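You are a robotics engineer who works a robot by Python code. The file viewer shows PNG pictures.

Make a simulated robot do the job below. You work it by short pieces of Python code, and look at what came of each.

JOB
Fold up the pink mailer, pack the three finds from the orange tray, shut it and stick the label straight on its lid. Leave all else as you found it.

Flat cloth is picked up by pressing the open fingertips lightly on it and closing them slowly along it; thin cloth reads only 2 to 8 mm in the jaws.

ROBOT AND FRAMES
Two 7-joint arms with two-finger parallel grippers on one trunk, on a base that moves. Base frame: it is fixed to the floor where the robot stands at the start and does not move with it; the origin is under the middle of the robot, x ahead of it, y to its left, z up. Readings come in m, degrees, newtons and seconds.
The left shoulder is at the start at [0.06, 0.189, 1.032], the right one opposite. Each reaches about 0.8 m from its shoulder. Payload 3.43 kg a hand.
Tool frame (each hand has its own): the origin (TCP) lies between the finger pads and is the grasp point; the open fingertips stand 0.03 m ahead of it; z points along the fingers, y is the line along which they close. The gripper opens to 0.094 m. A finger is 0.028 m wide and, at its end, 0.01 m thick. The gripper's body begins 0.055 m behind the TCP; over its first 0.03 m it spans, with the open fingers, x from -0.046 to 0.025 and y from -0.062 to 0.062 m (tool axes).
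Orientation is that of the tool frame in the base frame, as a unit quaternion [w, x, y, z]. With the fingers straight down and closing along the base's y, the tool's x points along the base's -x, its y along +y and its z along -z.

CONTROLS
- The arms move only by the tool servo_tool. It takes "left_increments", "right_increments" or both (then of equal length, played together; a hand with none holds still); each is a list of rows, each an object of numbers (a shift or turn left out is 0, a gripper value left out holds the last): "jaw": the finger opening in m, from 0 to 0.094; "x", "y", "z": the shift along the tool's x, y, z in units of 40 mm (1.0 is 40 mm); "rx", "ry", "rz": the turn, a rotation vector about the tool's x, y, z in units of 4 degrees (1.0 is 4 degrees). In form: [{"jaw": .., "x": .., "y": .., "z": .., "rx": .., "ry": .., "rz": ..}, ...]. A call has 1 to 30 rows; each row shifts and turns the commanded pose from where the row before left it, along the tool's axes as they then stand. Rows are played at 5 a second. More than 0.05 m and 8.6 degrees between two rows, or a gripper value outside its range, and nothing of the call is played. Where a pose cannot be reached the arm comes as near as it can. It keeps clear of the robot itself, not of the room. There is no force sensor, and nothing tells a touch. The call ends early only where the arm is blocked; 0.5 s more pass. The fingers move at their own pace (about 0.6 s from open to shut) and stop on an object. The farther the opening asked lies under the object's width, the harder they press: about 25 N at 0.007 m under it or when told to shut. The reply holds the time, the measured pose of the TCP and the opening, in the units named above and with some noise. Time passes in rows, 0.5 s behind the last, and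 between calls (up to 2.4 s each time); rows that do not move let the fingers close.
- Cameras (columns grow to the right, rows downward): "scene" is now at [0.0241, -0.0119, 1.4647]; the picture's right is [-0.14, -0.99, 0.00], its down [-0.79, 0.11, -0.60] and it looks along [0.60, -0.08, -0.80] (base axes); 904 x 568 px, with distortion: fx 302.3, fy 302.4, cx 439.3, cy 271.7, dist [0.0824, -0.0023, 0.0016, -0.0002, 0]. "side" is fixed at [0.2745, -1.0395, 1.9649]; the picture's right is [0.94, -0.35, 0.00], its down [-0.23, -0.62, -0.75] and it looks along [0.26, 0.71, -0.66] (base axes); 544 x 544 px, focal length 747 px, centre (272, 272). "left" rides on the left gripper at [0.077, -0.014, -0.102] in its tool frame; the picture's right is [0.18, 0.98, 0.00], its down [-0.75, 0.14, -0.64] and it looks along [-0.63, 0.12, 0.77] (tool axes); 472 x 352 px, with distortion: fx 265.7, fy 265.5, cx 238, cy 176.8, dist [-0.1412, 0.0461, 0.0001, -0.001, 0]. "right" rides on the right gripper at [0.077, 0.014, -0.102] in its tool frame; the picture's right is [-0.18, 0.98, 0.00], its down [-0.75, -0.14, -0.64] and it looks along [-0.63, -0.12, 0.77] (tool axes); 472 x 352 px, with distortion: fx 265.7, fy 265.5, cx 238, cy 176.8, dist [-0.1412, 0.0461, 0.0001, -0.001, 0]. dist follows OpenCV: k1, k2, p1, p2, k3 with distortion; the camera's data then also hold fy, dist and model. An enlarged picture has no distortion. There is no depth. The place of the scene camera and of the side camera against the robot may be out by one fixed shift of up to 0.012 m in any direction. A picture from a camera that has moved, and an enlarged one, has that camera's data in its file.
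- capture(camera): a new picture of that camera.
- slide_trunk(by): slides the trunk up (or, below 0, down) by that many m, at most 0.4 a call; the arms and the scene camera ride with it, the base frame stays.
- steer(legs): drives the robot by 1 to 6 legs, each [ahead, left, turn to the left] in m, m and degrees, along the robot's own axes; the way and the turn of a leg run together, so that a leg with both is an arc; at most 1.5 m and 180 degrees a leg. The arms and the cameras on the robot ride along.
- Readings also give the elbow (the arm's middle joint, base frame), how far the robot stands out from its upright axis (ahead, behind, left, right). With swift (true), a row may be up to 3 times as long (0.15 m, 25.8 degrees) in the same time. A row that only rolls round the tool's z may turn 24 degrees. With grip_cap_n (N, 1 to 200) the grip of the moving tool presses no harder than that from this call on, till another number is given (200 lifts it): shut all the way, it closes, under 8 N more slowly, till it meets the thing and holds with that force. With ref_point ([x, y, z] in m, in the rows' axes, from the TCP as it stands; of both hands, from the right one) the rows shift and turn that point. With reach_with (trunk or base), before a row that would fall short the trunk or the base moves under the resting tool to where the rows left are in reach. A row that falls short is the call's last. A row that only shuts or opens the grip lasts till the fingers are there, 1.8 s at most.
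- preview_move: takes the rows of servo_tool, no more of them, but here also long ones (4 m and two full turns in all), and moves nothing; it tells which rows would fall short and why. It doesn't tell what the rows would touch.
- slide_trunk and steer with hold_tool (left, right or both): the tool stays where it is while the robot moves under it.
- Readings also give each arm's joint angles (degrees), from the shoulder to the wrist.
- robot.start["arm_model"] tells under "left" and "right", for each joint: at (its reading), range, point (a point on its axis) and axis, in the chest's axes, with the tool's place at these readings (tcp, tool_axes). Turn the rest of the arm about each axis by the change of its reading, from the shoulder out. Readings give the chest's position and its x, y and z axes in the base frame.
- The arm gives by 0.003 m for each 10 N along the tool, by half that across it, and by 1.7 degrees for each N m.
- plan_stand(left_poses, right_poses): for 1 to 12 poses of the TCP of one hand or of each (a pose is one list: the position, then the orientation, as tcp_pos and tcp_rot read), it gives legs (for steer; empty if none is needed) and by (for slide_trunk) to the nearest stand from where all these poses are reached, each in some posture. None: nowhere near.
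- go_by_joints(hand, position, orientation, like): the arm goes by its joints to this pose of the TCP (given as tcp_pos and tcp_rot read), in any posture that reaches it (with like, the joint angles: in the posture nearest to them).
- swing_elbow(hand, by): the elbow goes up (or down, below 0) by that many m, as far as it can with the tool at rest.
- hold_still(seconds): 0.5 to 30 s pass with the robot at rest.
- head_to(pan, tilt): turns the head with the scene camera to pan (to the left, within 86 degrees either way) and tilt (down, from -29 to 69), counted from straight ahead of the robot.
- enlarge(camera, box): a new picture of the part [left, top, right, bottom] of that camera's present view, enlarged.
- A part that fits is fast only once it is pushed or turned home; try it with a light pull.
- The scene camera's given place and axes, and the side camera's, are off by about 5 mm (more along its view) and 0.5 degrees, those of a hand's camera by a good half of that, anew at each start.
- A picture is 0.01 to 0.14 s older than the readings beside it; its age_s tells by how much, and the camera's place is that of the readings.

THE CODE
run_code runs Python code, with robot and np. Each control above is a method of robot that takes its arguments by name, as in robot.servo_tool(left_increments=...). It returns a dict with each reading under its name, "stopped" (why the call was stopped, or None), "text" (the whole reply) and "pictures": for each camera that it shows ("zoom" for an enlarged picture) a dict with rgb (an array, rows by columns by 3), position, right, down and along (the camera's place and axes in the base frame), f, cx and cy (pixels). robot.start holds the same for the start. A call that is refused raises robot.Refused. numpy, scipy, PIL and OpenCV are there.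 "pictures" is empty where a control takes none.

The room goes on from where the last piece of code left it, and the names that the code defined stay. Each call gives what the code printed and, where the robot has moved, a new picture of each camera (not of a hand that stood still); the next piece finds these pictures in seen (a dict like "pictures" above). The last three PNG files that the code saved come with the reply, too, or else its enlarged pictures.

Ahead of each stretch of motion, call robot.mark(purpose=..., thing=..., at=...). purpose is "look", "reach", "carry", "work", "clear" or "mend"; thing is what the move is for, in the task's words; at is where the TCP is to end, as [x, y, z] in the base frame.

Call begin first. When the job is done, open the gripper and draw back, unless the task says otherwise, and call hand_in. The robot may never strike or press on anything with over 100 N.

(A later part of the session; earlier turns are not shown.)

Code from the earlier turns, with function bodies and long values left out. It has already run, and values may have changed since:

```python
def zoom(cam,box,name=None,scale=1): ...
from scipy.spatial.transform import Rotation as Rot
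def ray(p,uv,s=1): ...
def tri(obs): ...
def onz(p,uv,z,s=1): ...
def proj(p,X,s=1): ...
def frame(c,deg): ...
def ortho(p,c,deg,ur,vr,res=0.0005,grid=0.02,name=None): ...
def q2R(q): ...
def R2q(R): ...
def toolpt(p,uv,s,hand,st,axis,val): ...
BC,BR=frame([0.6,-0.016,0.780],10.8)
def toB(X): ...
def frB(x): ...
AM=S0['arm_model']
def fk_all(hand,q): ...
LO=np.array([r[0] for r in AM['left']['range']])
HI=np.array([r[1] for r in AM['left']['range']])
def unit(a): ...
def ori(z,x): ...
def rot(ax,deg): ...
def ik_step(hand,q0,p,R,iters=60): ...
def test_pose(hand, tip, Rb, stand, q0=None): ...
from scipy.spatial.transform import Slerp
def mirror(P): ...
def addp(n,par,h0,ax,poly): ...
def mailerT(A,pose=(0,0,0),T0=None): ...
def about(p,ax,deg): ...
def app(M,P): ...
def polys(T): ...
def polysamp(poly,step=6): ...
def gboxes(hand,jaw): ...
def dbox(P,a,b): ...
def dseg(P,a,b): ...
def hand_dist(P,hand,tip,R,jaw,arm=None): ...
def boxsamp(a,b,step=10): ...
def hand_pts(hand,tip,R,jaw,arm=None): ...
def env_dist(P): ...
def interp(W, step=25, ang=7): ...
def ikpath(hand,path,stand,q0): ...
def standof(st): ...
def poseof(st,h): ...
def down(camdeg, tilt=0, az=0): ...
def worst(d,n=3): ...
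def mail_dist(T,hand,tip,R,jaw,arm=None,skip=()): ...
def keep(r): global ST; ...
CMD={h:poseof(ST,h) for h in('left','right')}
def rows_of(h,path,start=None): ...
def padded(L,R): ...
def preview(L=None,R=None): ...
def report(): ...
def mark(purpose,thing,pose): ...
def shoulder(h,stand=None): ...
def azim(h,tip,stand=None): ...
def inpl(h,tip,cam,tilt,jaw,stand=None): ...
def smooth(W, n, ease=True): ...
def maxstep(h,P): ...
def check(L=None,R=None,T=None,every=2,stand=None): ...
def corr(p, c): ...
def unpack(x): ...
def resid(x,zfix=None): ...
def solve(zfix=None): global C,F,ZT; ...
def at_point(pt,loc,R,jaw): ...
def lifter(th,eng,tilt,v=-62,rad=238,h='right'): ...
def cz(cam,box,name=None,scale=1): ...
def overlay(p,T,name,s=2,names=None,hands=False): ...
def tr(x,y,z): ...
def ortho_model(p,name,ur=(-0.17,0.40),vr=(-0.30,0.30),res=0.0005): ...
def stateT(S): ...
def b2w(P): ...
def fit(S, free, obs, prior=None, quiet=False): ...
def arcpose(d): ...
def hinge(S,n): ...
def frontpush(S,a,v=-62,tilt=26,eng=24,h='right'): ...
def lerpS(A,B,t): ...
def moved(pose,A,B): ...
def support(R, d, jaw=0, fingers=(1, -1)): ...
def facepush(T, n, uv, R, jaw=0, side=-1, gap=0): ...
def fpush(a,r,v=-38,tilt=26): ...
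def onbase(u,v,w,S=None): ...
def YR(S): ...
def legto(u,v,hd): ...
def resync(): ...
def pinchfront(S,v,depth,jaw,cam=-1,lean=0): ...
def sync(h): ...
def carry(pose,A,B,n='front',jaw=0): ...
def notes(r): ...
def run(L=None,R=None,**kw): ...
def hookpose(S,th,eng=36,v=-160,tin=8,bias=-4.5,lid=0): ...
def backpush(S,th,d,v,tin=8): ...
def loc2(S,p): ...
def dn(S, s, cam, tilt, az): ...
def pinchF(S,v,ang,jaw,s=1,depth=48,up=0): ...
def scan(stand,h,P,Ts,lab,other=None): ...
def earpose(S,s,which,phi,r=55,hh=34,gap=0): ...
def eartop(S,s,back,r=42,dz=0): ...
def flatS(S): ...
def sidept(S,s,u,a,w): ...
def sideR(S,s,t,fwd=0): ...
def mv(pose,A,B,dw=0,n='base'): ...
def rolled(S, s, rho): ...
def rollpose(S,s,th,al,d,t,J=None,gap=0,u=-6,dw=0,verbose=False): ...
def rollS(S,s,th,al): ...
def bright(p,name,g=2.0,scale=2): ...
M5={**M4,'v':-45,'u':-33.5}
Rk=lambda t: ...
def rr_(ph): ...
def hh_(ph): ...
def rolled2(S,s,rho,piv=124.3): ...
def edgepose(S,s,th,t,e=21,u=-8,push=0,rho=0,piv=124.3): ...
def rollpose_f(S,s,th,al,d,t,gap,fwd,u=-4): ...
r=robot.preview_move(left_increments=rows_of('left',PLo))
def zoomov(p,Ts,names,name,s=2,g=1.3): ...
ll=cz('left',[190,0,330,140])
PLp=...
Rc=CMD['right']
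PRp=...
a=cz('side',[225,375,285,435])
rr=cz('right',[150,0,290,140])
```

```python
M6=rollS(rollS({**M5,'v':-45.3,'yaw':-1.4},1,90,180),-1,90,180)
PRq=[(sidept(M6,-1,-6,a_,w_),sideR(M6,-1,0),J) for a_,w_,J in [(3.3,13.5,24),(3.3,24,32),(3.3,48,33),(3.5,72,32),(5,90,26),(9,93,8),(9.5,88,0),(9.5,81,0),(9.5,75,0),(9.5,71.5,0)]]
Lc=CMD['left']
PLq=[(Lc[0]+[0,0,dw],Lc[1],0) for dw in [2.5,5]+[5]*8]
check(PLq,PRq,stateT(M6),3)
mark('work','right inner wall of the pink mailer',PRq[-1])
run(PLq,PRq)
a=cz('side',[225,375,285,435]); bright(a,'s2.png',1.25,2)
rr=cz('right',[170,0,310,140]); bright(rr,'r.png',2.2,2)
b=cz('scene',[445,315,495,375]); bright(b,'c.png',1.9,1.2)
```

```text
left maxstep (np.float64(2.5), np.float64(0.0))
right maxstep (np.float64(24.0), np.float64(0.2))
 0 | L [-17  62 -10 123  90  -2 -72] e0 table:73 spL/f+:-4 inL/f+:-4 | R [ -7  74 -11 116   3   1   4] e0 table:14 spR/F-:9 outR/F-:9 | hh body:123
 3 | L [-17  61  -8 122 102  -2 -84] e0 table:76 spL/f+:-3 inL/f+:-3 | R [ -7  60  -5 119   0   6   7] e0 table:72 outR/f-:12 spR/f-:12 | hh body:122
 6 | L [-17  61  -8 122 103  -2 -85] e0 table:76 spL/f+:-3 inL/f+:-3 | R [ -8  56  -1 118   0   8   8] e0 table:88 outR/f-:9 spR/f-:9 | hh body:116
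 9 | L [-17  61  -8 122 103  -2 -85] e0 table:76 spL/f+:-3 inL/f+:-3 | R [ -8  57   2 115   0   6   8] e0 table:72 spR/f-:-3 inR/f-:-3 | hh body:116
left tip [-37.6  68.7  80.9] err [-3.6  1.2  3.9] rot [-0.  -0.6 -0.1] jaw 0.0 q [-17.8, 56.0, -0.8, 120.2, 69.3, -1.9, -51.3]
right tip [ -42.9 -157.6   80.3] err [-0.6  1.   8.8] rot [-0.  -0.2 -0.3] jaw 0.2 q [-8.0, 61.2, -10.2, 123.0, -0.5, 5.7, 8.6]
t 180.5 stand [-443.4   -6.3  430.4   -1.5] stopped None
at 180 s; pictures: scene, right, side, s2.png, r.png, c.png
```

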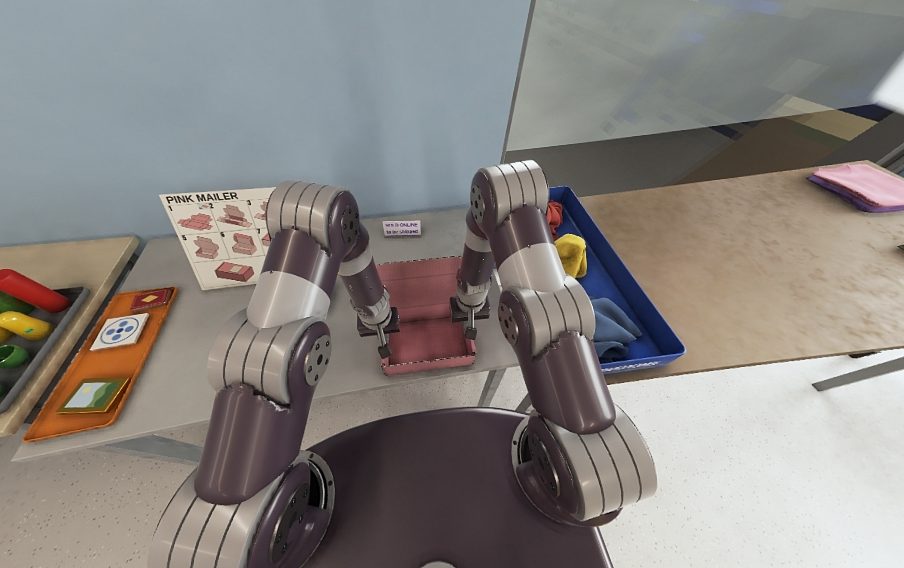

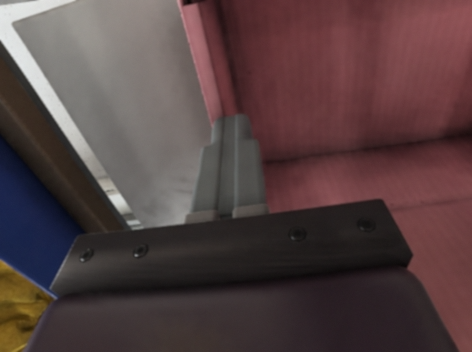

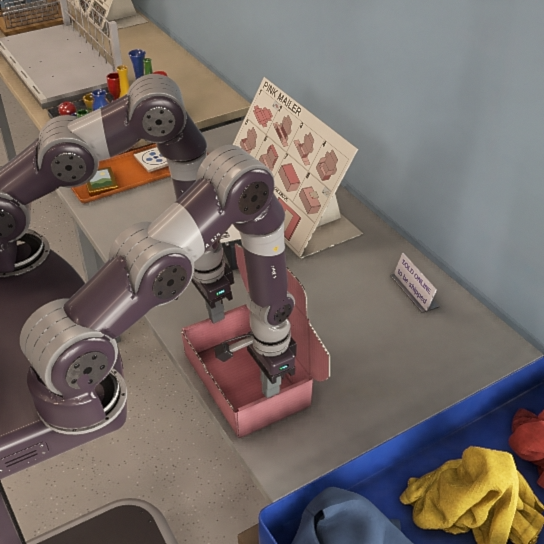

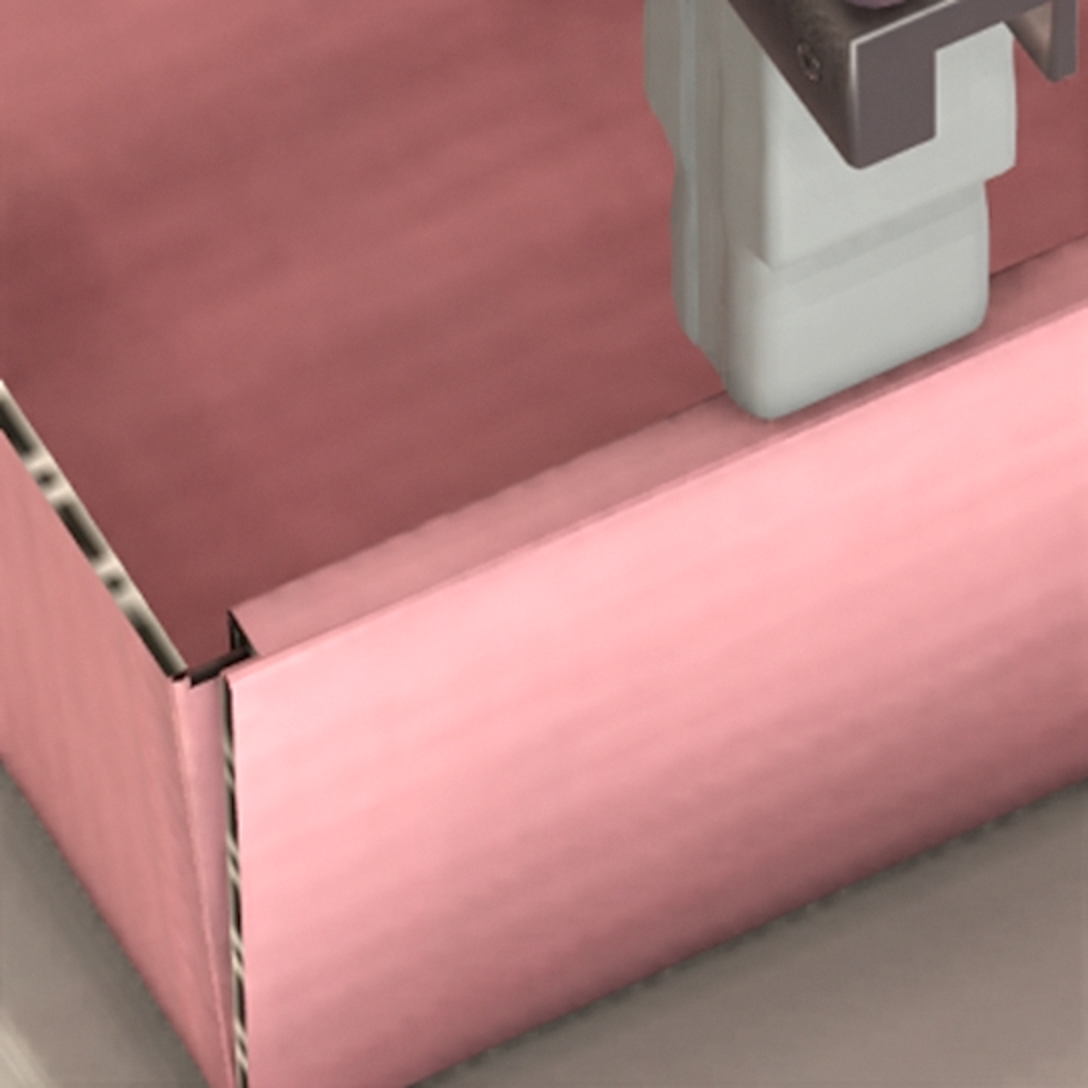

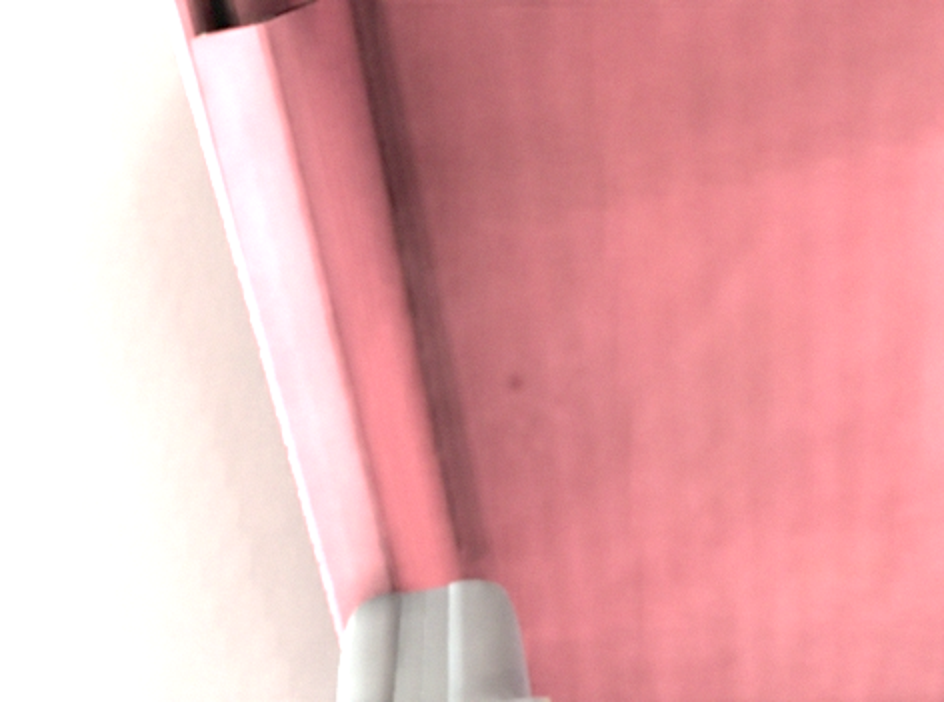

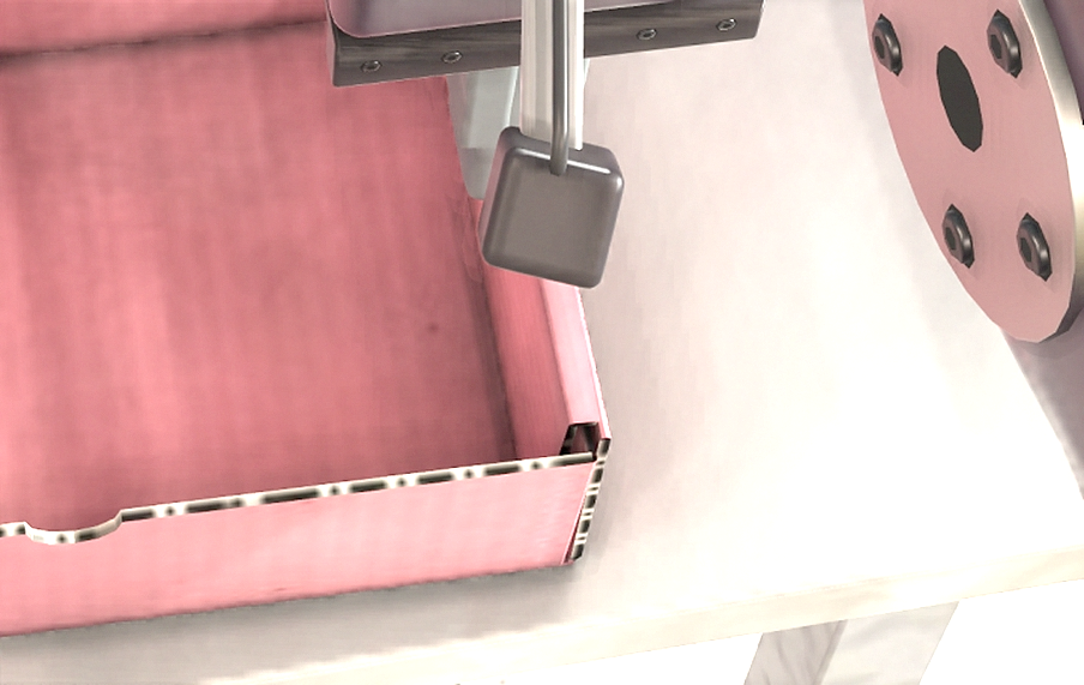

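```python
zl=cz('side',[175,310,215,350]); bright(zl,'s.png',1.4,2)
zr=cz('side',[222,392,262,432]); bright(zr,'s2.png',1.25,2)
zf=cz('side',[205,325,265,365]); bright(zf,'s3.png',1.6,2)
for z,s in [(zl,1),(zr,-1)]:
    P0=sidept(M6,s,-77,0,80.6)
    f=lambda P:np.array(proj(z,frB(P),2)).ravel()
    print(s,f(P0).round(1),'per mm inward',(f(sidept(M6,s,-77,1,80.6))-f(P0)).round(2),'up',(f(P0+[0,0,1])-f(P0)).round(2),'u',(f(sidept(M6,s,-76,0,80.6))-f(P0)).round(2))
```

```text
1 [263.4 506.6] per mm inward [5.57 8.16] up [-1.07 -9.3 ] u [12.02 -4.73]
-1 [516.  518.5] per mm inward [ -6.95 -10.18] up [-0.46 -9.32] u [13.01 -5.89]
at 180 s; pictures: s.png, s2.png, s3.png
```

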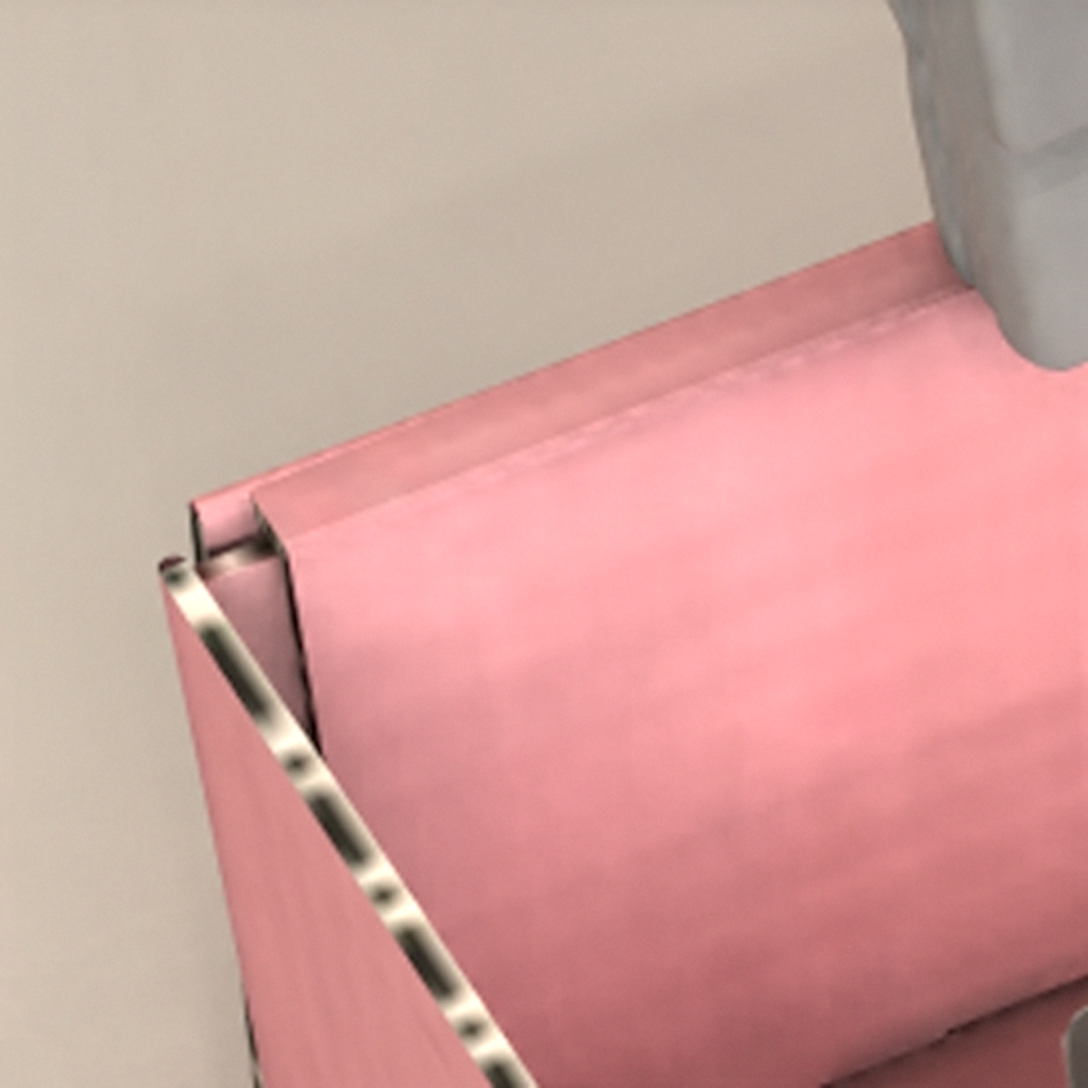

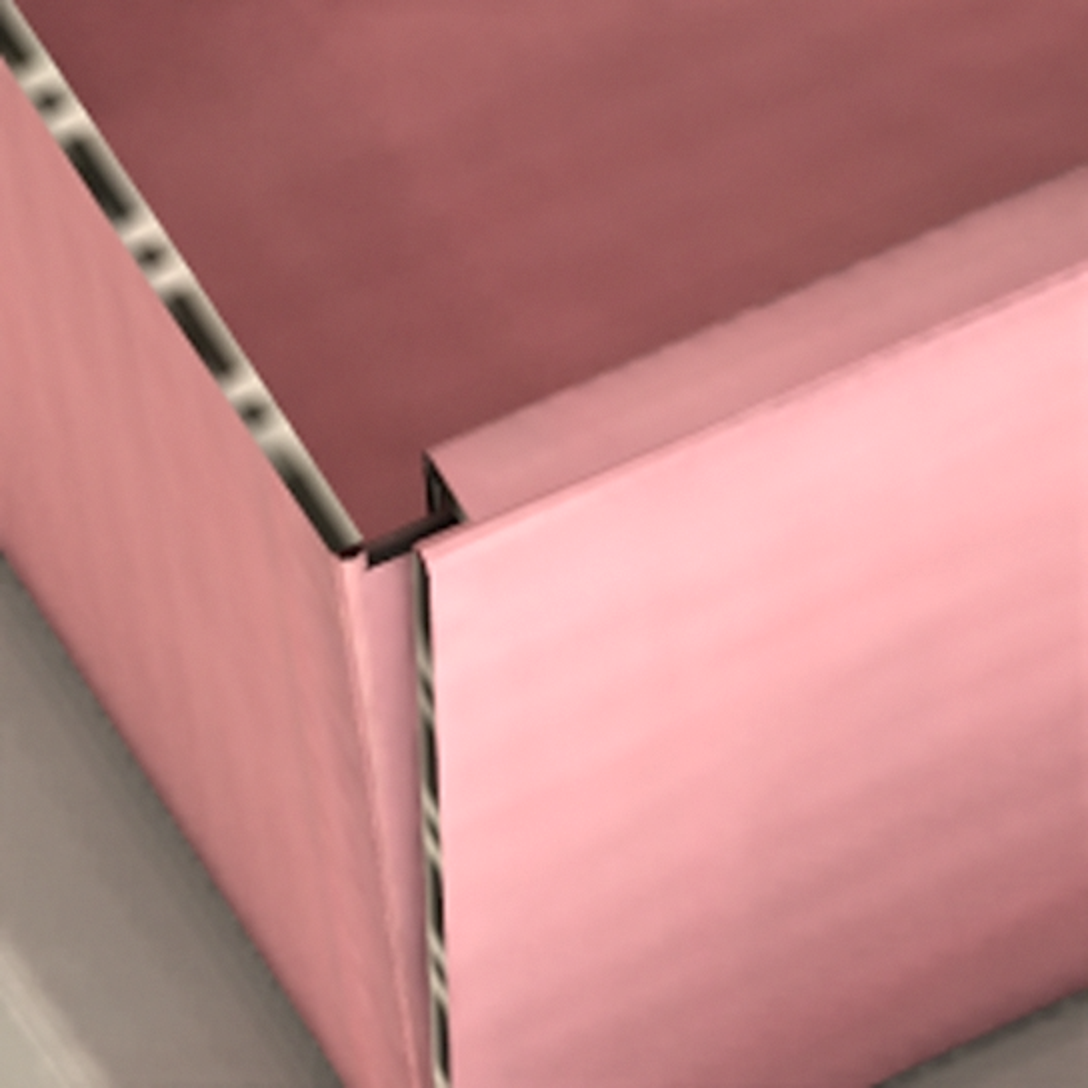

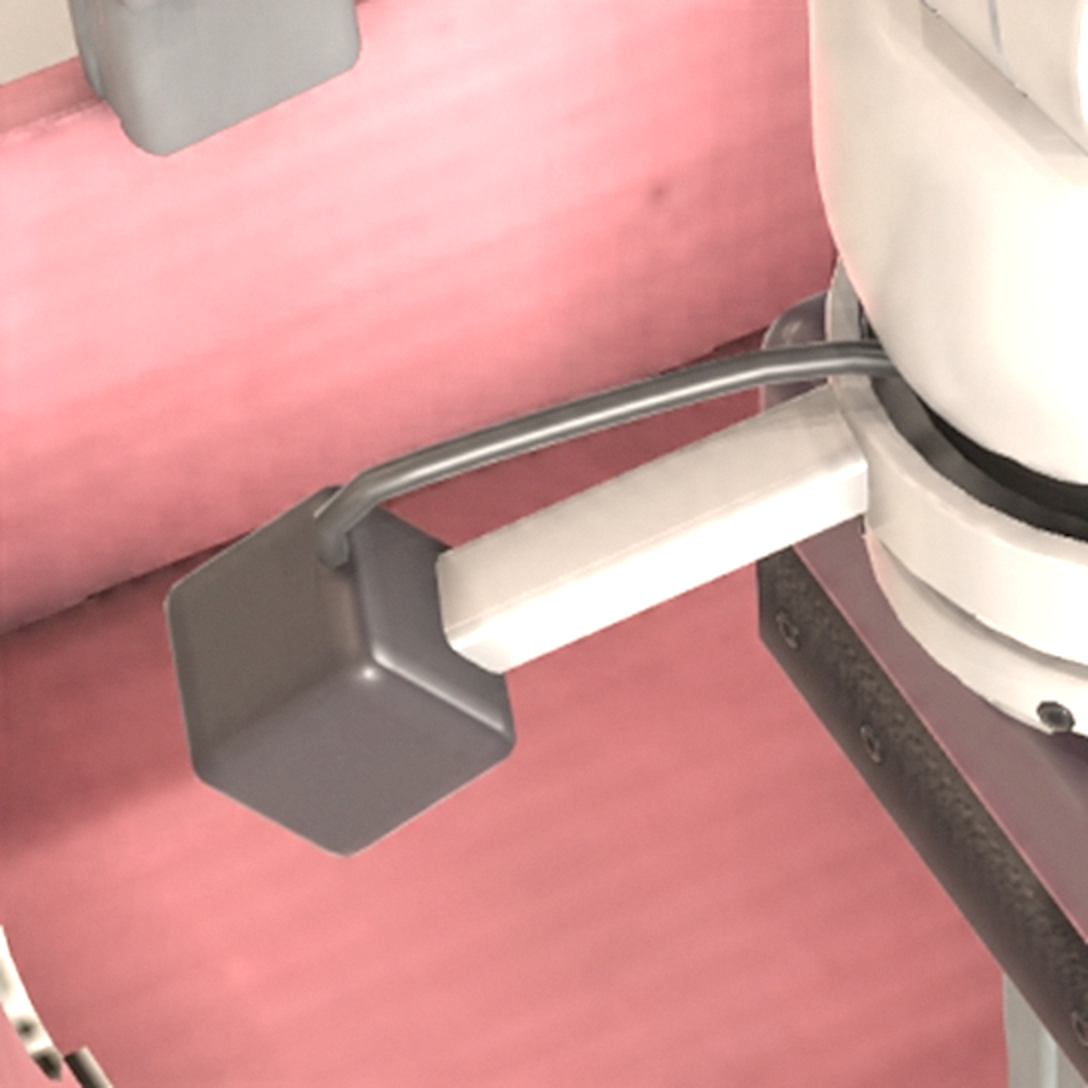

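```python
t1=cz('scene',[10,275,200,455],'t1.png',1.3)
t2=cz('side',[55,120,225,215],'t2.png',2)
t3=cz('scene',[150,175,350,325],'t3.png',1.3)
```

```text
at 180 s; pictures: t1.png, t2.png, t3.png
```

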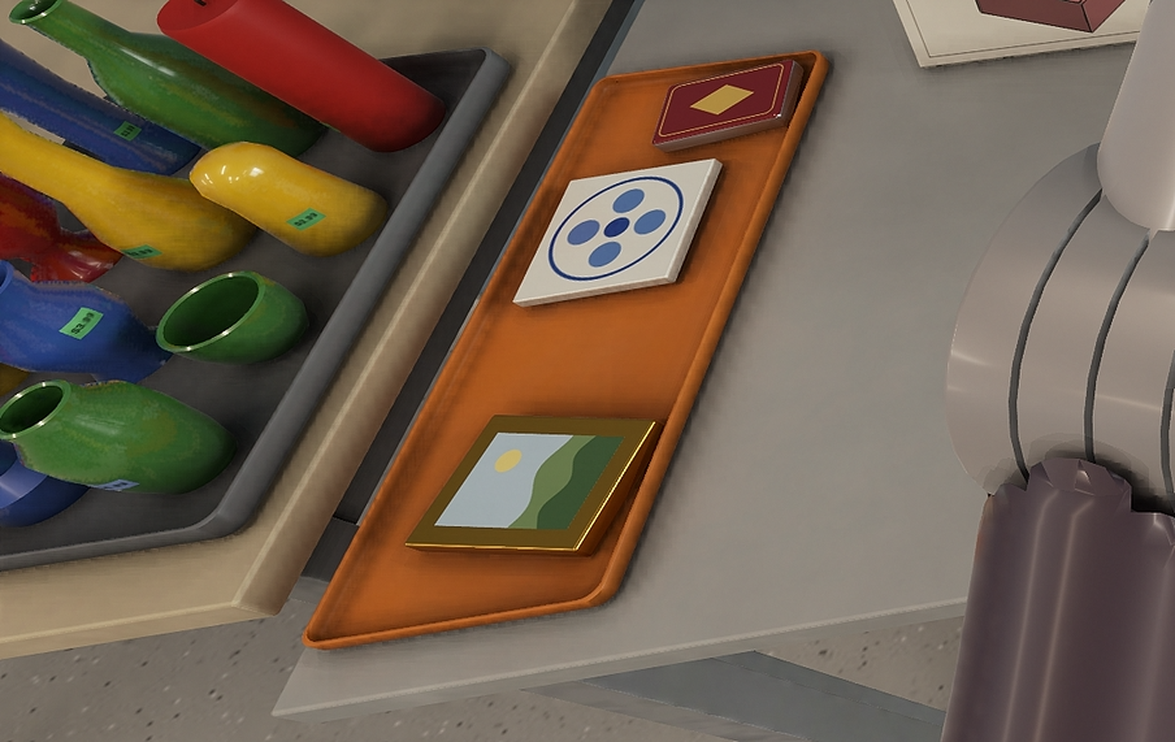

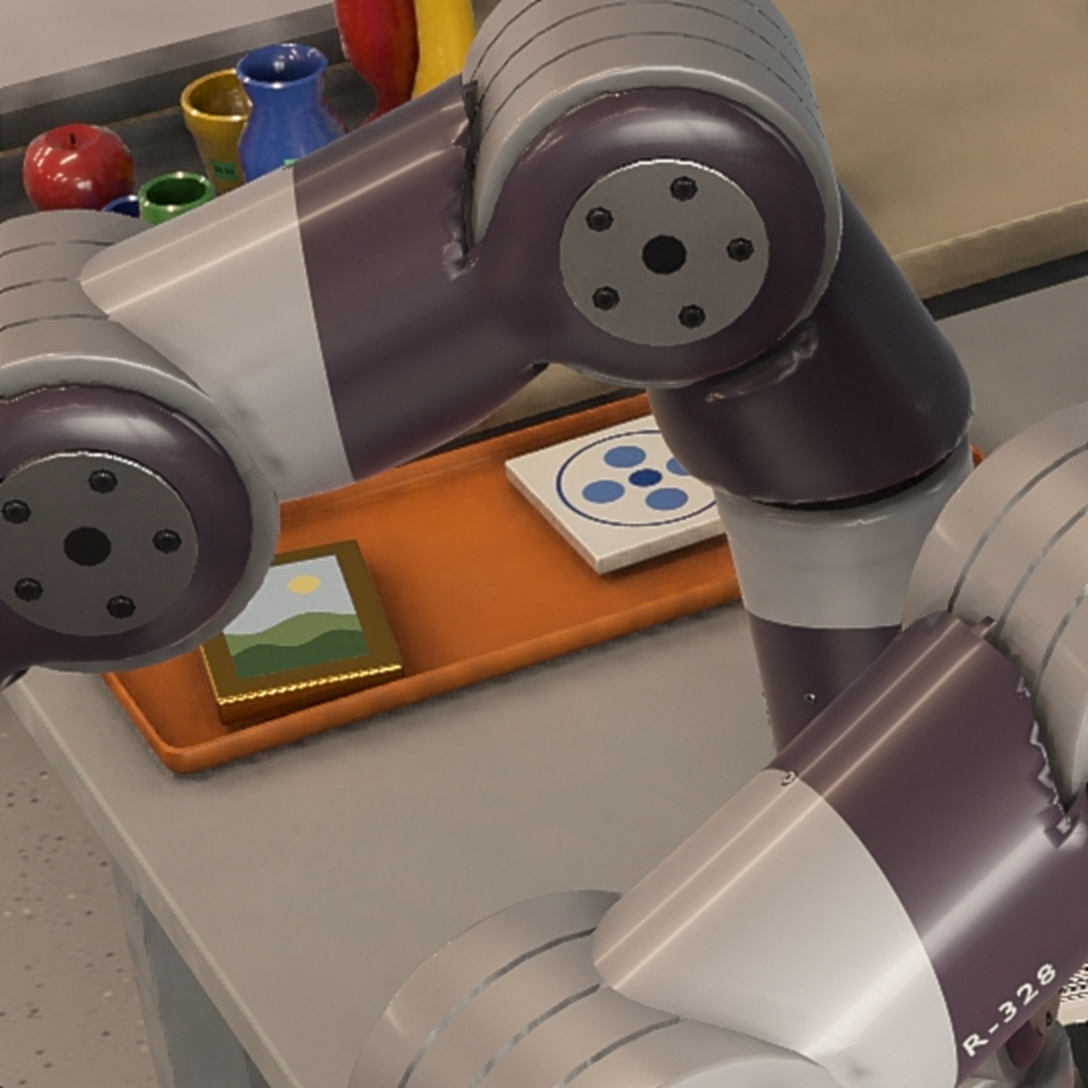

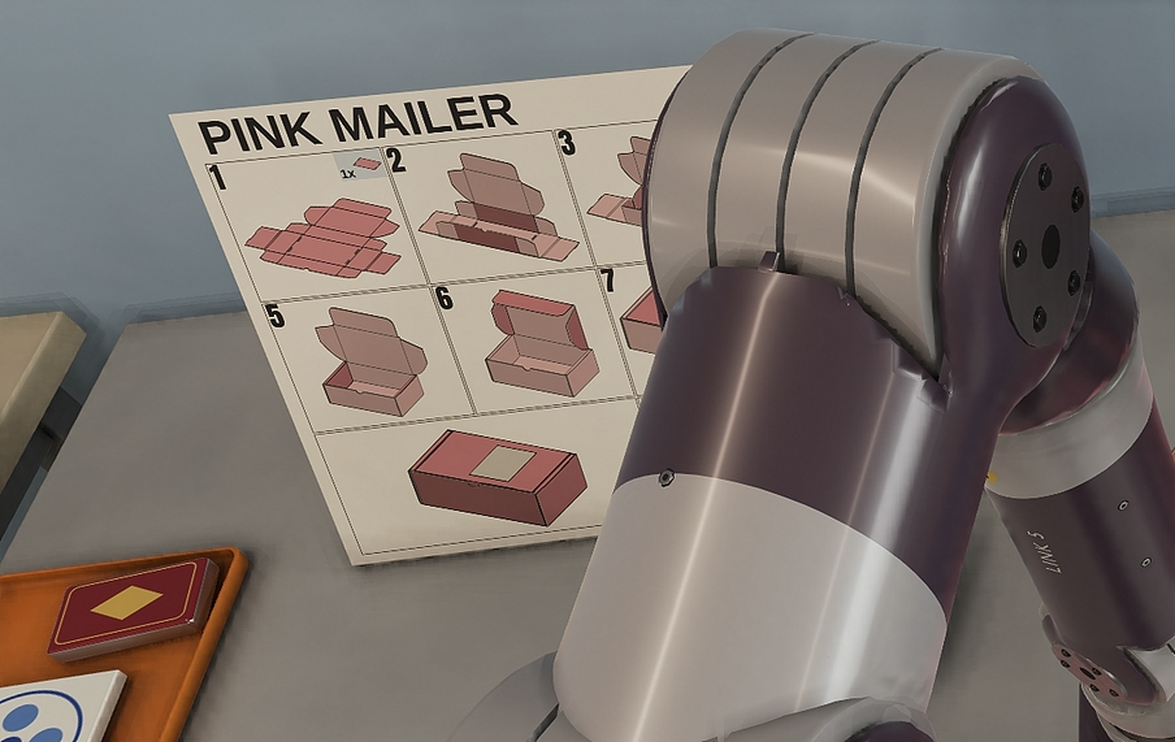

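```python
def T2(*obs):
    X=tri([(p,(x,y),s) for p,s,x,y in obs]) 
    return X
try:
    print(tri([(t1,(585,549),1.3),(t2,(219,703),2)]))
except Exception as e:
    print('err',e)
    print(tri([ray(t1,(585,549),1.3),ray(t2,(219,703),2)]))
def OZ(p,s,x,y,w): return toB(onz(p,(x,y),0.78+w/1000,s))
print(OZ(t1,1.3,585,549,20))
```

```text
(array([0.3863, 0.6705, 0.8131]), [0.2, 0.2])
[-76.0398 726.1277  20.    ]
at 180 s; pictures: none, as the robot has not moved
```

```python
def T2(*obs):
    X,res=tri([(p,(x,y),s) for p,s,x,y in obs]); return toB(X).round(1),res
print('frame',T2((t1,1.3,579,550),(t2,2,219,703)),T2((t1,1.3,660,421),(t2,2,402,670)),T2((t1,1.3,494,416),(t2,2,357,541)))
print('tile',T2((t1,1.3,672,275),(t2,2,600,562)),T2((t1,1.3,513,300),(t2,2,506,460)))
print('tray',T2((t1,1.3,600,598),(t2,2,176,757)))
def rect(P):
    P=np.array(P); c=P.mean(0); e1=(P[1]-P[0]+P[2]-P[3])/2; e2=(P[3]-P[0]+P[2]-P[1])/2
    return 'c',c.round(1),'len',np.linalg.norm(e1).round(1),np.linalg.norm(e2).round(1),'ang',np.degrees(np.arctan2(e1[1],e1[0])).round(1),np.degrees(np.arctan2(e2[1],e2[0])).round(1)
for w in [15,25,33]:
    print(w,'frame',rect([OZ(t1,1.3,*q,w) for q in [(579,550),(660,421),(494,416),(405,545)]]))
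    print(w,'tile',rect([OZ(t1,1.3,*q,w) for q in [(672,275),(717,159),(571,179),(513,300)]]))
    print(w,'cards',rect([OZ(t1,1.3,*q,w) for q in [(780,116),(796,59),(670,87),(652,144)]]))
print('tray',[OZ(t1,1.3,*q,14).round(0) for q in [(603,598),(825,53),(598,77),(303,640)]])
```

```text
frame (array([-79.1, 722.8,  27.4]), [0.1, 0.1]) (array([ -3.1, 708.7,  25.1]), [0.2, 0.2]) (array([ 19.2, 815.9,  22. ]), [0.2, 0.2])
tile (array([102.5, 741.1,  24.7]), [0.3, 0.3]) (array([ 99.5, 836.3,  26.4]), [0.0, 0.0])
tray (array([-106. ,  706.4,   19.4]), [0.7, 0.7])
15 frame ('c', array([-25.8, 778.1,  15. ]), 'len', np.float64(78.1), np.float64(106.5), 'ang', np.float64(-11.5), np.float64(79.1))
15 tile ('c', array([154.4, 801. ,  15. ]), 'len', np.float64(93.2), np.float64(97.1), 'ang', np.float64(2.1), np.float64(91.0))
15 cards ('c', array([253.7, 767.4,  15. ]), 'len', np.float64(52.3), np.float64(84.5), 'ang', np.float64(7.0), np.float64(97.7))
25 frame ('c', array([-30.5, 768.6,  25. ]), 'len', np.float64(77.2), np.float64(105.2), 'ang', np.float64(-11.5), np.float64(79.1))
25 tile ('c', array([147.5, 791.1,  25. ]), 'len', np.float64(92.1), np.float64(95.9), 'ang', np.float64(2.1), np.float64(91.0))
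25 cards ('c', array([245.6, 758. ,  25. ]), 'len', np.float64(51.6), np.float64(83.4), 'ang', np.float64(7.0), np.float64(97.7))
33 frame ('c', array([-34.3, 760.9,  33. ]), 'len', np.float64(76.4), np.float64(104.2), 'ang', np.float64(-11.5), np.float64(79.1))
33 tile ('c', array([142. , 783.3,  33. ]), 'len', np.float64(91.2), np.float64(95.0), 'ang', np.float64(2.1), np.float64(91.0))
33 cards ('c', array([239.2, 750.5,  33. ]), 'len', np.float64(51.1), np.float64(82.6), 'ang', np.float64(7.0), np.float64(97.7))
tray [array([-105.,  709.,   14.]), array([289., 709.,  14.]), array([293., 871.,  14.]), array([-102.,  870.,   14.])]
at 180 s; pictures: none, as the robot has not moved
```

```python
print('nb table edge',[OZ(t1,1.3,*q,w).round(0) for q in [(240,603),(575,5)] for w in (20,50)])
print('dark tray',[OZ(t1,1.3,*q,w).round(0) for q in [(215,520),(497,52)] for w in (50,80)])
print('apple/pot', T2((t1,1.3,212,312),(t2,2,176,192)))
print('candle foot',OZ(t1,1.3,395,120,50).round(0),'top',[OZ(t1,1.3,185,10,w).round(0) for w in (150,200,250)])
print(AM.keys() if isinstance(AM,dict) else type(AM))
print(shoulder('left'), standof(ST))
r=test_pose('left',np.array([250,765,10.]),down(90,0,0),(-345,545,430,0)); print(str(r)[:400])
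print(down(90,0,0).round(2))
print(LO,HI)
```

```text
nb table edge [array([-76., 910.,  20.]), array([-89., 877.,  50.]), array([364., 911.,  20.]), array([335., 878.,  50.])]
dark tray [array([-36., 918.,  50.]), array([-51., 883.,  80.]), array([298., 915.,  50.]), array([271., 880.,  80.])]
apple/pot (array([-61.1, 683.7, 289.1]), [9.4, 9.4])
candle foot [246. 958.  50.] top [array([ 278., 1015.,  150.]), array([228., 942., 200.]), array([178., 868., 250.])]
dict_keys(['left', 'right'])
[-379.0986  181.0244  430.4   ] (np.float64(-443.4387331090476), np.float64(-6.3198084340331215), np.float64(430.3999999999999), np.float64(-1.5345535447914427))
Traceback (most recent call last):
  File "code130", line 7, in <module>
    r=test_pose('left',np.array([250,765,10.]),down(90,0,0),(-345,545,430,0)); print(str(r)[:400])
  File "code10", line 28, in test_pose
    p=(np.array(tip,float)-30*Rb[:,2]-np.array(stand))/1000
       ~~~~~~~~~~~~~~~~~~~~~~~~~~~~~~^~~~~~~~~~~~~~~~
ValueError: operands could not be broadcast together with shapes (3,) (4,)
at 180 s; pictures: none, as the robot has not moved
```

```python
r=test_pose('left',np.array([250,765,10.]),down(90,0,0),(-345,545,430)); print(str(r)[:300])
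print(down(90,0,0).round(2)); print(LO,HI)
r=ikpath('left',[CMD['left']],standof(ST),np.array(ST['left_joint angles'])); print(str(r)[:600])
def P2list(p):
    tip,R,_=p
    return list(frB(tip-30*R[:,2]))+list(R2q(BR@R))
print(P2list(CMD['left']), ST['left_tcp_pos'], ST['left_tcp_rot'])
```

```text
(array([  3.,  86.,   5.,  43.,  -0.,  46., -93.]), np.float64(0.0))
[[ 0.  1.  0.]
 [ 1. -0.  0.]
 [ 0.  0. -1.]]
[-129.  -18.  -26.    2. -164. -115. -172.] [129. 155.  95. 147. 164.  55. 172.]
[(array([-17.6686,  61.9753, -10.541 , 123.665 ,  95.7653,  -1.5406, -77.9305]), np.float64(0.18830893504718027), array([[-379.1013,  180.9244,  330.8   ],
       [-379.1871,  181.0285,  430.8   ],
       [-246.8947,  134.8625,  505.511 ],
       [-109.3428,   86.9513,  577.5125],
       [ -69.6615,   73.2071,  494.3017],
       [ -54.6259,   68.0187,  311.0514],
       [ -48.4803,   67.9175,  241.3217]]))]
[np.float64(0.5514311770224721), np.float64(0.04355224080902271), np.float64(0.8868858409427524), np.float64(0.04346957668838057), np.float64(-0.08272939244744917), np.float64(0.995616992960219), np.float64(0.003612043280503967)] [0.5473, 0.044, 0.8908] [0.049, -0.082, 0.995, 0.004]
at 180 s; pictures: none, as the robot has not moved
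```

```python
def fr(Tn,p,z,x):
    z=unit(np.array(z,float)); x=np.array(x,float); x=unit(x-z*(x@z))
    R=Tn[:3,:3]@np.stack([x,np.cross(z,x),z],1)
    return app(Tn,np.array(p,float)),R
def wingpinch(S,s,psi,jaw=0,tau=45,r=22,uf=235,back=0,cam=1):
    k='wingL' if s>0 else 'wingR'
    Tn=stateT({**S,k:psi})[k]
    c,sn=np.cos(np.radians(tau)),np.sin(np.radians(tau))
    z=np.array([-c,-s*sn,0]); x=cam*np.array([sn,-s*c,0])
    p,R=fr(Tn,np.array([uf,s*(112+r),0])-back*z,z,x)
    return (p,R,jaw)
def wingsq(S,s,psi,r=42,uf=250,tau=45,J=None,gap=2,cam=1):
    Tn=stateT(S)['lid']; ps=np.radians(psi)
    c,sn=np.cos(np.radians(tau)),np.sin(np.radians(tau))
    z=np.array([-c,-s*sn,0]); x=cam*np.array([sn,-s*c,0])
    # (o,f): outward from the hinge, forward of the lid
    P=r*np.array([np.cos(ps),np.sin(ps)]); N=np.array([np.sin(ps),-np.cos(ps)])
    cc=P+5.35*N            # centre of the front finger's rounded tip corner
    o=cc[0]+4*sn+11*c      # tip centre lies outward of its leading corner
    if J is None: J=cc[1]-5+1.35+gap
    f=cc[1]-5-J/2
    p,R=fr(Tn,[uf,s*(112+o),f],z,x)
    return (p,R,max(J,0))
def flappinch(S,al,lid,jaw=0,v=0,r=18,cam=1,back=0):
    Tn=stateT({**S,'flap':al,'lid':lid})['flap']
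    p,R=fr(Tn,[311+r+back,v,0],[-1,0,0],[0,cam,0]); return (p,R,jaw)
MB={**M6,'u':55,'v':545,'yaw':0}
SB=(-350,545,430)
def tp(h,p,st=None):
    q,e=test_pose(h,p[0],p[1],st or SB); return q.round(0).tolist(),round(float(e),1)
for cam in (1,-1):
    print('cam',cam)
    for psi in (0,40,80,100):
        print(' pinch',psi,tp('left',wingpinch(MB,1,psi,cam=cam)),tp('right',wingpinch(MB,-1,psi,cam=cam)))
    for psi in (50,90,175):
        print(' squeeze',psi,tp('left',wingsq(MB,1,psi,cam=cam)),tp('right',wingsq(MB,-1,psi,cam=cam)))
    for al,lid in ((0,5),(50,-10),(105,-25)):
        print(' flap',al,tp('left',flappinch(MB,al,lid,cam=cam)),tp('right',flappinch(MB,al,lid,cam=cam)))
```

```text
cam 1
 pinch 0 ([15.0, 65.0, -9.0, 101.0, 59.0, 54.0, 25.0], 0.1) ([15.0, 66.0, -10.0, 101.0, 59.0, 54.0, 25.0], 0.0)
 pinch 40 ([13.0, 27.0, 47.0, 98.0, 112.0, 43.0, 7.0], 0.2) ([13.0, 29.0, 44.0, 100.0, 113.0, 44.0, 6.0], 0.0)
 pinch 80 ([-3.0, -9.0, 93.0, 80.0, 160.0, 31.0, 12.0], 27.9) ([-4.0, -13.0, 88.0, 88.0, 160.0, 28.0, 13.0], 37.7)
 pinch 100 ([-25.0, 17.0, 61.0, 99.0, -144.0, 45.0, -2.0], 0.0) ([-25.0, 18.0, 60.0, 100.0, -144.0, 45.0, -2.0], 0.0)
 squeeze 50 ([17.0, 62.0, -11.0, 107.0, 59.0, 52.0, 22.0], 11.1) ([17.0, 67.0, -21.0, 112.0, 58.0, 52.0, 23.0], 10.3)
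 squeeze 90 ([15.0, 48.0, 16.0, 92.0, 59.0, 54.0, 25.0], 0.0) ([15.0, 47.0, 19.0, 91.0, 59.0, 54.0, 25.0], 0.1)
 squeeze 175 ([8.0, 47.0, 21.0, 87.0, 63.0, 52.0, 29.0], 0.0) ([8.0, 48.0, 18.0, 89.0, 63.0, 52.0, 28.0], 0.0)
 flap 0 ([-24.0, 35.0, 13.0, 84.0, -1.0, 46.0, -65.0], 0.2) ([-24.0, 36.0, 10.0, 86.0, -1.0, 46.0, 115.0], 0.0)
 flap 50 ([-31.0, 12.0, 46.0, 88.0, -89.0, 18.0, 25.0], 0.0) ([-31.0, -10.0, 92.0, 48.0, -47.0, 25.0, 160.0], 0.1)
 flap 105 ([-34.0, 12.0, 84.0, 58.0, -137.0, 49.0, 72.0], 38.1) ([-12.0, -15.0, 89.0, 78.0, 163.0, 39.0, -74.0], 137.4)
cam -1
 pinch 0 ([15.0, 62.0, -4.0, 98.0, 59.0, 54.0, -155.0], 0.0) ([15.0, 63.0, -5.0, 99.0, 59.0, 54.0, -155.0], 0.0)
 pinch 40 ([13.0, 2.0, 90.0, 64.0, 93.0, 39.0, -148.0], 0.0) ([13.0, 2.0, 90.0, 64.0, 94.0, 40.0, -148.0], 0.0)
 pinch 80 ([-11.0, 1.0, 81.0, 90.0, 1.0, -39.0, -1.0], 0.0) ([-11.0, 18.0, 58.0, 106.0, 1.0, -49.0, -1.0], 0.0)
 pinch 100 ([-25.0, -6.0, 94.0, 75.0, -131.0, 34.0, 162.0], 0.1) ([-25.0, -4.0, 90.0, 78.0, -133.0, 35.0, 165.0], 0.0)
 squeeze 50 ([17.0, 67.0, -21.0, 114.0, 60.0, 51.0, -159.0], 16.1) ([17.0, 60.0, -6.0, 106.0, 60.0, 51.0, -159.0], 16.9)
 squeeze 90 ([15.0, 51.0, 12.0, 95.0, 59.0, 53.0, -156.0], 0.0) ([15.0, 48.0, 17.0, 92.0, 59.0, 54.0, -155.0], 0.0)
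 squeeze 175 ([8.0, 41.0, 32.0, 79.0, 61.0, 53.0, -149.0], 0.0) ([8.0, 39.0, 37.0, 75.0, 61.0, 54.0, -147.0], 0.0)
 flap 0 ([-24.0, 35.0, 13.0, 84.0, -1.0, 46.0, 115.0], 0.1) ([-24.0, 36.0, 10.0, 86.0, -1.0, 46.0, -65.0], 0.0)
 flap 50 ([-31.0, -10.0, 92.0, 48.0, -47.0, 25.0, 160.0], 0.1) ([-31.0, 14.0, 44.0, 90.0, -91.0, 18.0, 27.0], 0.0)
 flap 105 ([-11.0, -17.0, 91.0, 77.0, 159.0, 36.0, -71.0], 142.9) ([-35.0, 14.0, 86.0, 57.0, -138.0, 54.0, 74.0], 21.6)
at 180 s; pictures: none, as the robot has not moved
```

```python
def tp(h,p,q0,st=None):
    r=ikpath(h,[p]*6,tuple(st or SB)+(0,),np.array(q0,float))[-1]
    return r[0].round(0).astype(int).tolist(),round(float(r[1]),1),r[2][3].round(0).tolist(),r[2][5].round(0).tolist()
qa=[15,60,0,100,-120,-54,25]
for SBx in [(-350,545,430),(-350,545,480)]:
  print(SBx)
  for psi in (0,40,80,100):
    print(' pinch',psi,tp('left',wingpinch(MB,1,psi,cam=-1,tau=55),[15,60,0,100,-120+psi*1.4,-54,25],SBx))
  for psi in (50,90,175):
    print(' squeeze',psi,tp('left',wingsq(MB,1,psi,cam=-1,tau=55),qa,SBx))
  for al,lid,q in ((0,5,[-24,36,10,86,0,46,-65]),(50,-10,[-24,36,10,100,0,-20,-65]),(105,-25,[-24,36,10,110,0,-70,-65]),(100,0,[-24,36,10,110,0,-70,-65])):
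    print(' flap',al,lid,tp('left',flappinch(MB,al,lid,cam=1),q,SBx))
```

```text
(-350, 545, 430)
 pinch 0 ([18, 66, 0, 91, -119, -64, 22], 0.0, [-2.0, 829.0, 527.0], [129.0, 872.0, 291.0])
 pinch 40 ([17, 52, 15, 118, -63, -59, -8], 0.0, [-18.0, 818.0, 558.0], [-9.0, 821.0, 285.0])
 pinch 80 ([-11, 46, 30, 125, 1, -78, 0], 0.0, [-19.0, 682.0, 547.0], [-82.0, 694.0, 282.0])
 pinch 100 ([-29, 49, 24, 124, 34, -71, 11], 0.0, [-45.0, 599.0, 551.0], [-82.0, 620.0, 282.0])
 squeeze 50 ([21, 63, 0, 93, -121, -65, 21], 0.0, [-11.0, 841.0, 541.0], [118.0, 890.0, 306.0])
 squeeze 90 ([18, 62, 1, 97, -118, -63, 19], 0.0, [-8.0, 826.0, 547.0], [112.0, 864.0, 305.0])
 squeeze 175 ([11, 62, 1, 96, -112, -61, 21], 0.0, [1.0, 792.0, 546.0], [128.0, 818.0, 306.0])
 flap 0 5 ([-24, 40, 3, 90, -1, 45, -65], 0.0, [-77.0, 636.0, 645.0], [124.0, 545.0, 485.0])
 flap 50 -10 ([-31, 38, -2, 119, 66, -20, -129], 0.0, [-102.0, 620.0, 662.0], [21.0, 545.0, 431.0])
 flap 105 -25 ([-37, 53, 20, 109, 36, -78, -89], 0.0, [-59.0, 563.0, 543.0], [-35.0, 545.0, 271.0])
 flap 100 0 ([-45, 56, 39, 97, 47, -105, -81], 0.0, [-90.0, 530.0, 473.0], [-104.0, 545.0, 202.0])
(-350, 545, 480)
 pinch 0 ([18, 74, 1, 85, -118, -63, 19], 0.0, [8.0, 832.0, 532.0], [129.0, 872.0, 291.0])
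 pinch 40 ([17, 62, 14, 113, -61, -61, -12], 0.0, [-1.0, 824.0, 558.0], [-9.0, 821.0, 285.0])
 pinch 80 ([-11, 59, 26, 121, 1, -83, 0], 0.0, [2.0, 678.0, 541.0], [-82.0, 694.0, 282.0])
 pinch 100 ([-29, 61, 20, 119, 33, -74, 14], 0.0, [-27.0, 589.0, 547.0], [-82.0, 620.0, 282.0])
 squeeze 50 ([21, 71, 1, 88, -120, -64, 18], 0.0, [1.0, 845.0, 548.0], [118.0, 890.0, 306.0])
 squeeze 90 ([18, 70, 2, 91, -116, -61, 16], 0.0, [4.0, 830.0, 554.0], [112.0, 864.0, 305.0])
 squeeze 175 ([11, 70, 2, 90, -111, -60, 18], 0.0, [14.0, 795.0, 553.0], [128.0, 818.0, 306.0])
 flap 0 5 ([-24, 43, 8, 88, -1, 39, -65], 0.0, [-60.0, 629.0, 669.0], [124.0, 545.0, 485.0])
 flap 50 -10 ([-31, 42, 6, 114, 52, -23, -114], 0.0, [-78.0, 605.0, 677.0], [21.0, 545.0, 431.0])
 flap 105 -25 ([-37, 62, 20, 102, 36, -80, -88], 0.0, [-48.0, 554.0, 544.0], [-35.0, 545.0, 271.0])
 flap 100 0 ([-45, 66, 39, 88, 47, -106, -81], 0.0, [-88.0, 528.0, 473.0], [-104.0, 545.0, 202.0])
at 180 s; pictures: none, as the robot has not moved
```

```python
MB={**M6,'u':45,'v':535,'yaw':0}
SBf=np.array([-350,535.])
st=standof(ST); st=(-442.3,-6.8,st[2],st[3])
def rel2now(P,yaw=0):
    a=np.radians(st[3]); Rz=np.array([[np.cos(a),-np.sin(a)],[np.sin(a),np.cos(a)]])
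    return np.array(st[:2])+Rz@(np.array(P[:2])-SBf)
uv=rel2now([MB['u'],MB['v']]); MC={**M6,'u':uv[0],'v':uv[1],'yaw':st[3],'w':22}
print(MC['u'],MC['v'])
def vert(ang,cam=1):
    # tool down, closing line at 'ang' from u, camera to the left (cam=1)
    a=np.radians(ang); x=cam*np.array([-np.sin(a),np.cos(a),0]); z=np.array([0,0,-1.])
    return np.stack([x,np.cross(z,x),z],1)
Lt=(np.r_[rel2now([-30,770]),135],vert(-11.5+st[3]),94)
Lc=CMD['left']; Rm=Slerp([0,1],Rot.from_matrix([Lc[1],Lt[1]]))
PLr=smooth([Lc,(Lc[0]+[-6,4,28],Rk(.06),5),(np.array([-75,130,130.]),Rk(.45),45),Lt],15)
Rv=sideR(M6,-1,0)
PRr=[(sidept(M6,-1,-6,a_,w_),Rv,J) for a_,w_,J in [(9.5,82,0),(7,90,16),(3.5,89,33),(3.3,68,34),(3.3,44,33),(3.3,25,28),(3.3,22,12),(3.3,22,0),(3.3,22,0)]]
Rg=PRr[-1]
Ts=[stateT(M6)]*9
for q,h in [(0.02,.25),(0.15,.6),(0.4,.87),(0.68,1),(0.9,1),(1,1)]:
    S={**M6,'u':M6['u']+q*(MC['u']-M6['u']),'v':M6['v']+q*(MC['v']-M6['v']),'yaw':M6['yaw']+q*(MC['yaw']-M6['yaw']),'w':22*h}
    PRr.append(mv(Rg,M6,S)); Ts.append(stateT(S))
check(PLr,PRr,Ts,1)
print(robot.preview_move(left_increments=rows_of('left',PLr),right_increments=rows_of('right',PRr))['text'])
print(legto(-442,535,0))
```

```text
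-47.441664152392036 -17.378024941245503
left maxstep (np.float64(19.9), np.float64(11.0))
right maxstep (np.float64(24.0), np.float64(0.0))
 0 | L [ -18   60  -11  125  130   -2 -115] e0 table:89 spL/f+:10 inL/f+:10 | R [ -8  59  -7 121   0   7   8] e0 table:82 outR/f-:3 spR/f-:3 | hh body:117
 1 | L [ -17   57  -11  127  150   -2 -138] e0 table:102 inL/f-:23 spL/f+:23 | R [ -7  57  -5 121   0   7   7] e0 table:90 outR/f-:11 spR/f-:11 | hh body:120
 2 | L [ -17   56  -11  129  156   -2 -149] e0 table:109 spL/f-:29 inL/f-:29 | R [ -7  56  -3 120   0   7   7] e0 table:89 outR/f-:16 spR/f-:16 | hh body:127
 3 | L [ -15   55  -12  131  162   -2 -163] e0 table:115 spL/f-:36 inL/f-:36 | R [ -7  59  -2 117   0   5   6] e0 table:68 spR/f-:14 outR/f-:14 | hh body:133
 4 | L [ -14   56  -17  136  158   -1 -169] e2 table:121 outL/f-:42 spL/f-:42 | R [ -7  63   0 114   0   3   6] e0 table:44 spR/F-:13 outR/F-:13 | hh body:147
 5 | L [-11  52 -12 136  39   1 -62] e0 table:126 outL/f-:48 spL/f-:48 | R [ -7  65   1 112   0   2   6] e0 table:25 spR/F-:11 outR/F-:11 | hh body:170
 6 | L [ -8  42   5 129  49   1 -86] e0 table:128 outL/f-:53 spL/f-:53 | R [ -7  66   2 111   0   2   6] e0 table:22 spR/F-:3 outR/F-:3 | hh body:194
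 7 | L [ -5  37  13 127  43   1 -94] e0 table:130 spL/f-:62 outL/f-:62 | R [ -7  65   2 111   0   2   6] e0 table:22 spR/F-:-3 outR/F-:-3 | hh bbox:215
 8 | L [  -1   33   18  126   35    2 -100] e0 table:132 outL/f-:77 spL/f-:77 | R [ -7  65   2 110   0   2   6] e0 table:22 spR/F-:-3 outR/F-:-3 | hh elb:232
 9 | L [   2   31   21  125   28    2 -105] e0 table:133 outL/f-:92 spL/f-:93 | R [ -7  64   3 111   0   2   6] e0 table:27 outR/F-:-3 spR/F-:-3 | hh elb:245
10 | L [   4   30   23  125   20    2 -108] e0 table:134 wingL/body:101 outL/f-:103 | R [ -7  63   3 112   0   3   7] e0 table:35 spR/F-:-3 outR/F-:-3 | hh elb:254
11 | L [   6   29   24  125   14    2 -110] e0 table:135 spL/f+:103 outL/f+:103 | R [ -9  61   3 113   0   3   8] e0 table:41 outR/F-:-3 spR/F-:-3 | hh elb:257
12 | L [   8   28   25  125    8    2 -111] e0 table:135 spL/f+:98 outL/f+:98 | R [-10  60   4 114   0   2  10] e0 table:44 spR/F-:-3 outR/F-:-3 | hh bbox:256
13 | L [   9   28   26  125    3    2 -111] e0 table:135 outL/f+:94 spL/f+:94 | R [-11  60   5 114   1   2  11] e0 table:44 outR/F-:-3 spR/F-:-3 | hh bbox:254
14 | L [  10   27   26  124   -1    2 -111] e0 table:135 spL/f+:93 outL/f+:93 | R [-12  60   5 114   1   2  11] e0 table:44 spR/F-:-3 outR/F-:-3 | hh bbox:255
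every row is in reach
[-0.0058, 0.5413, 1.53]
at 180 s; pictures: scene, side
```

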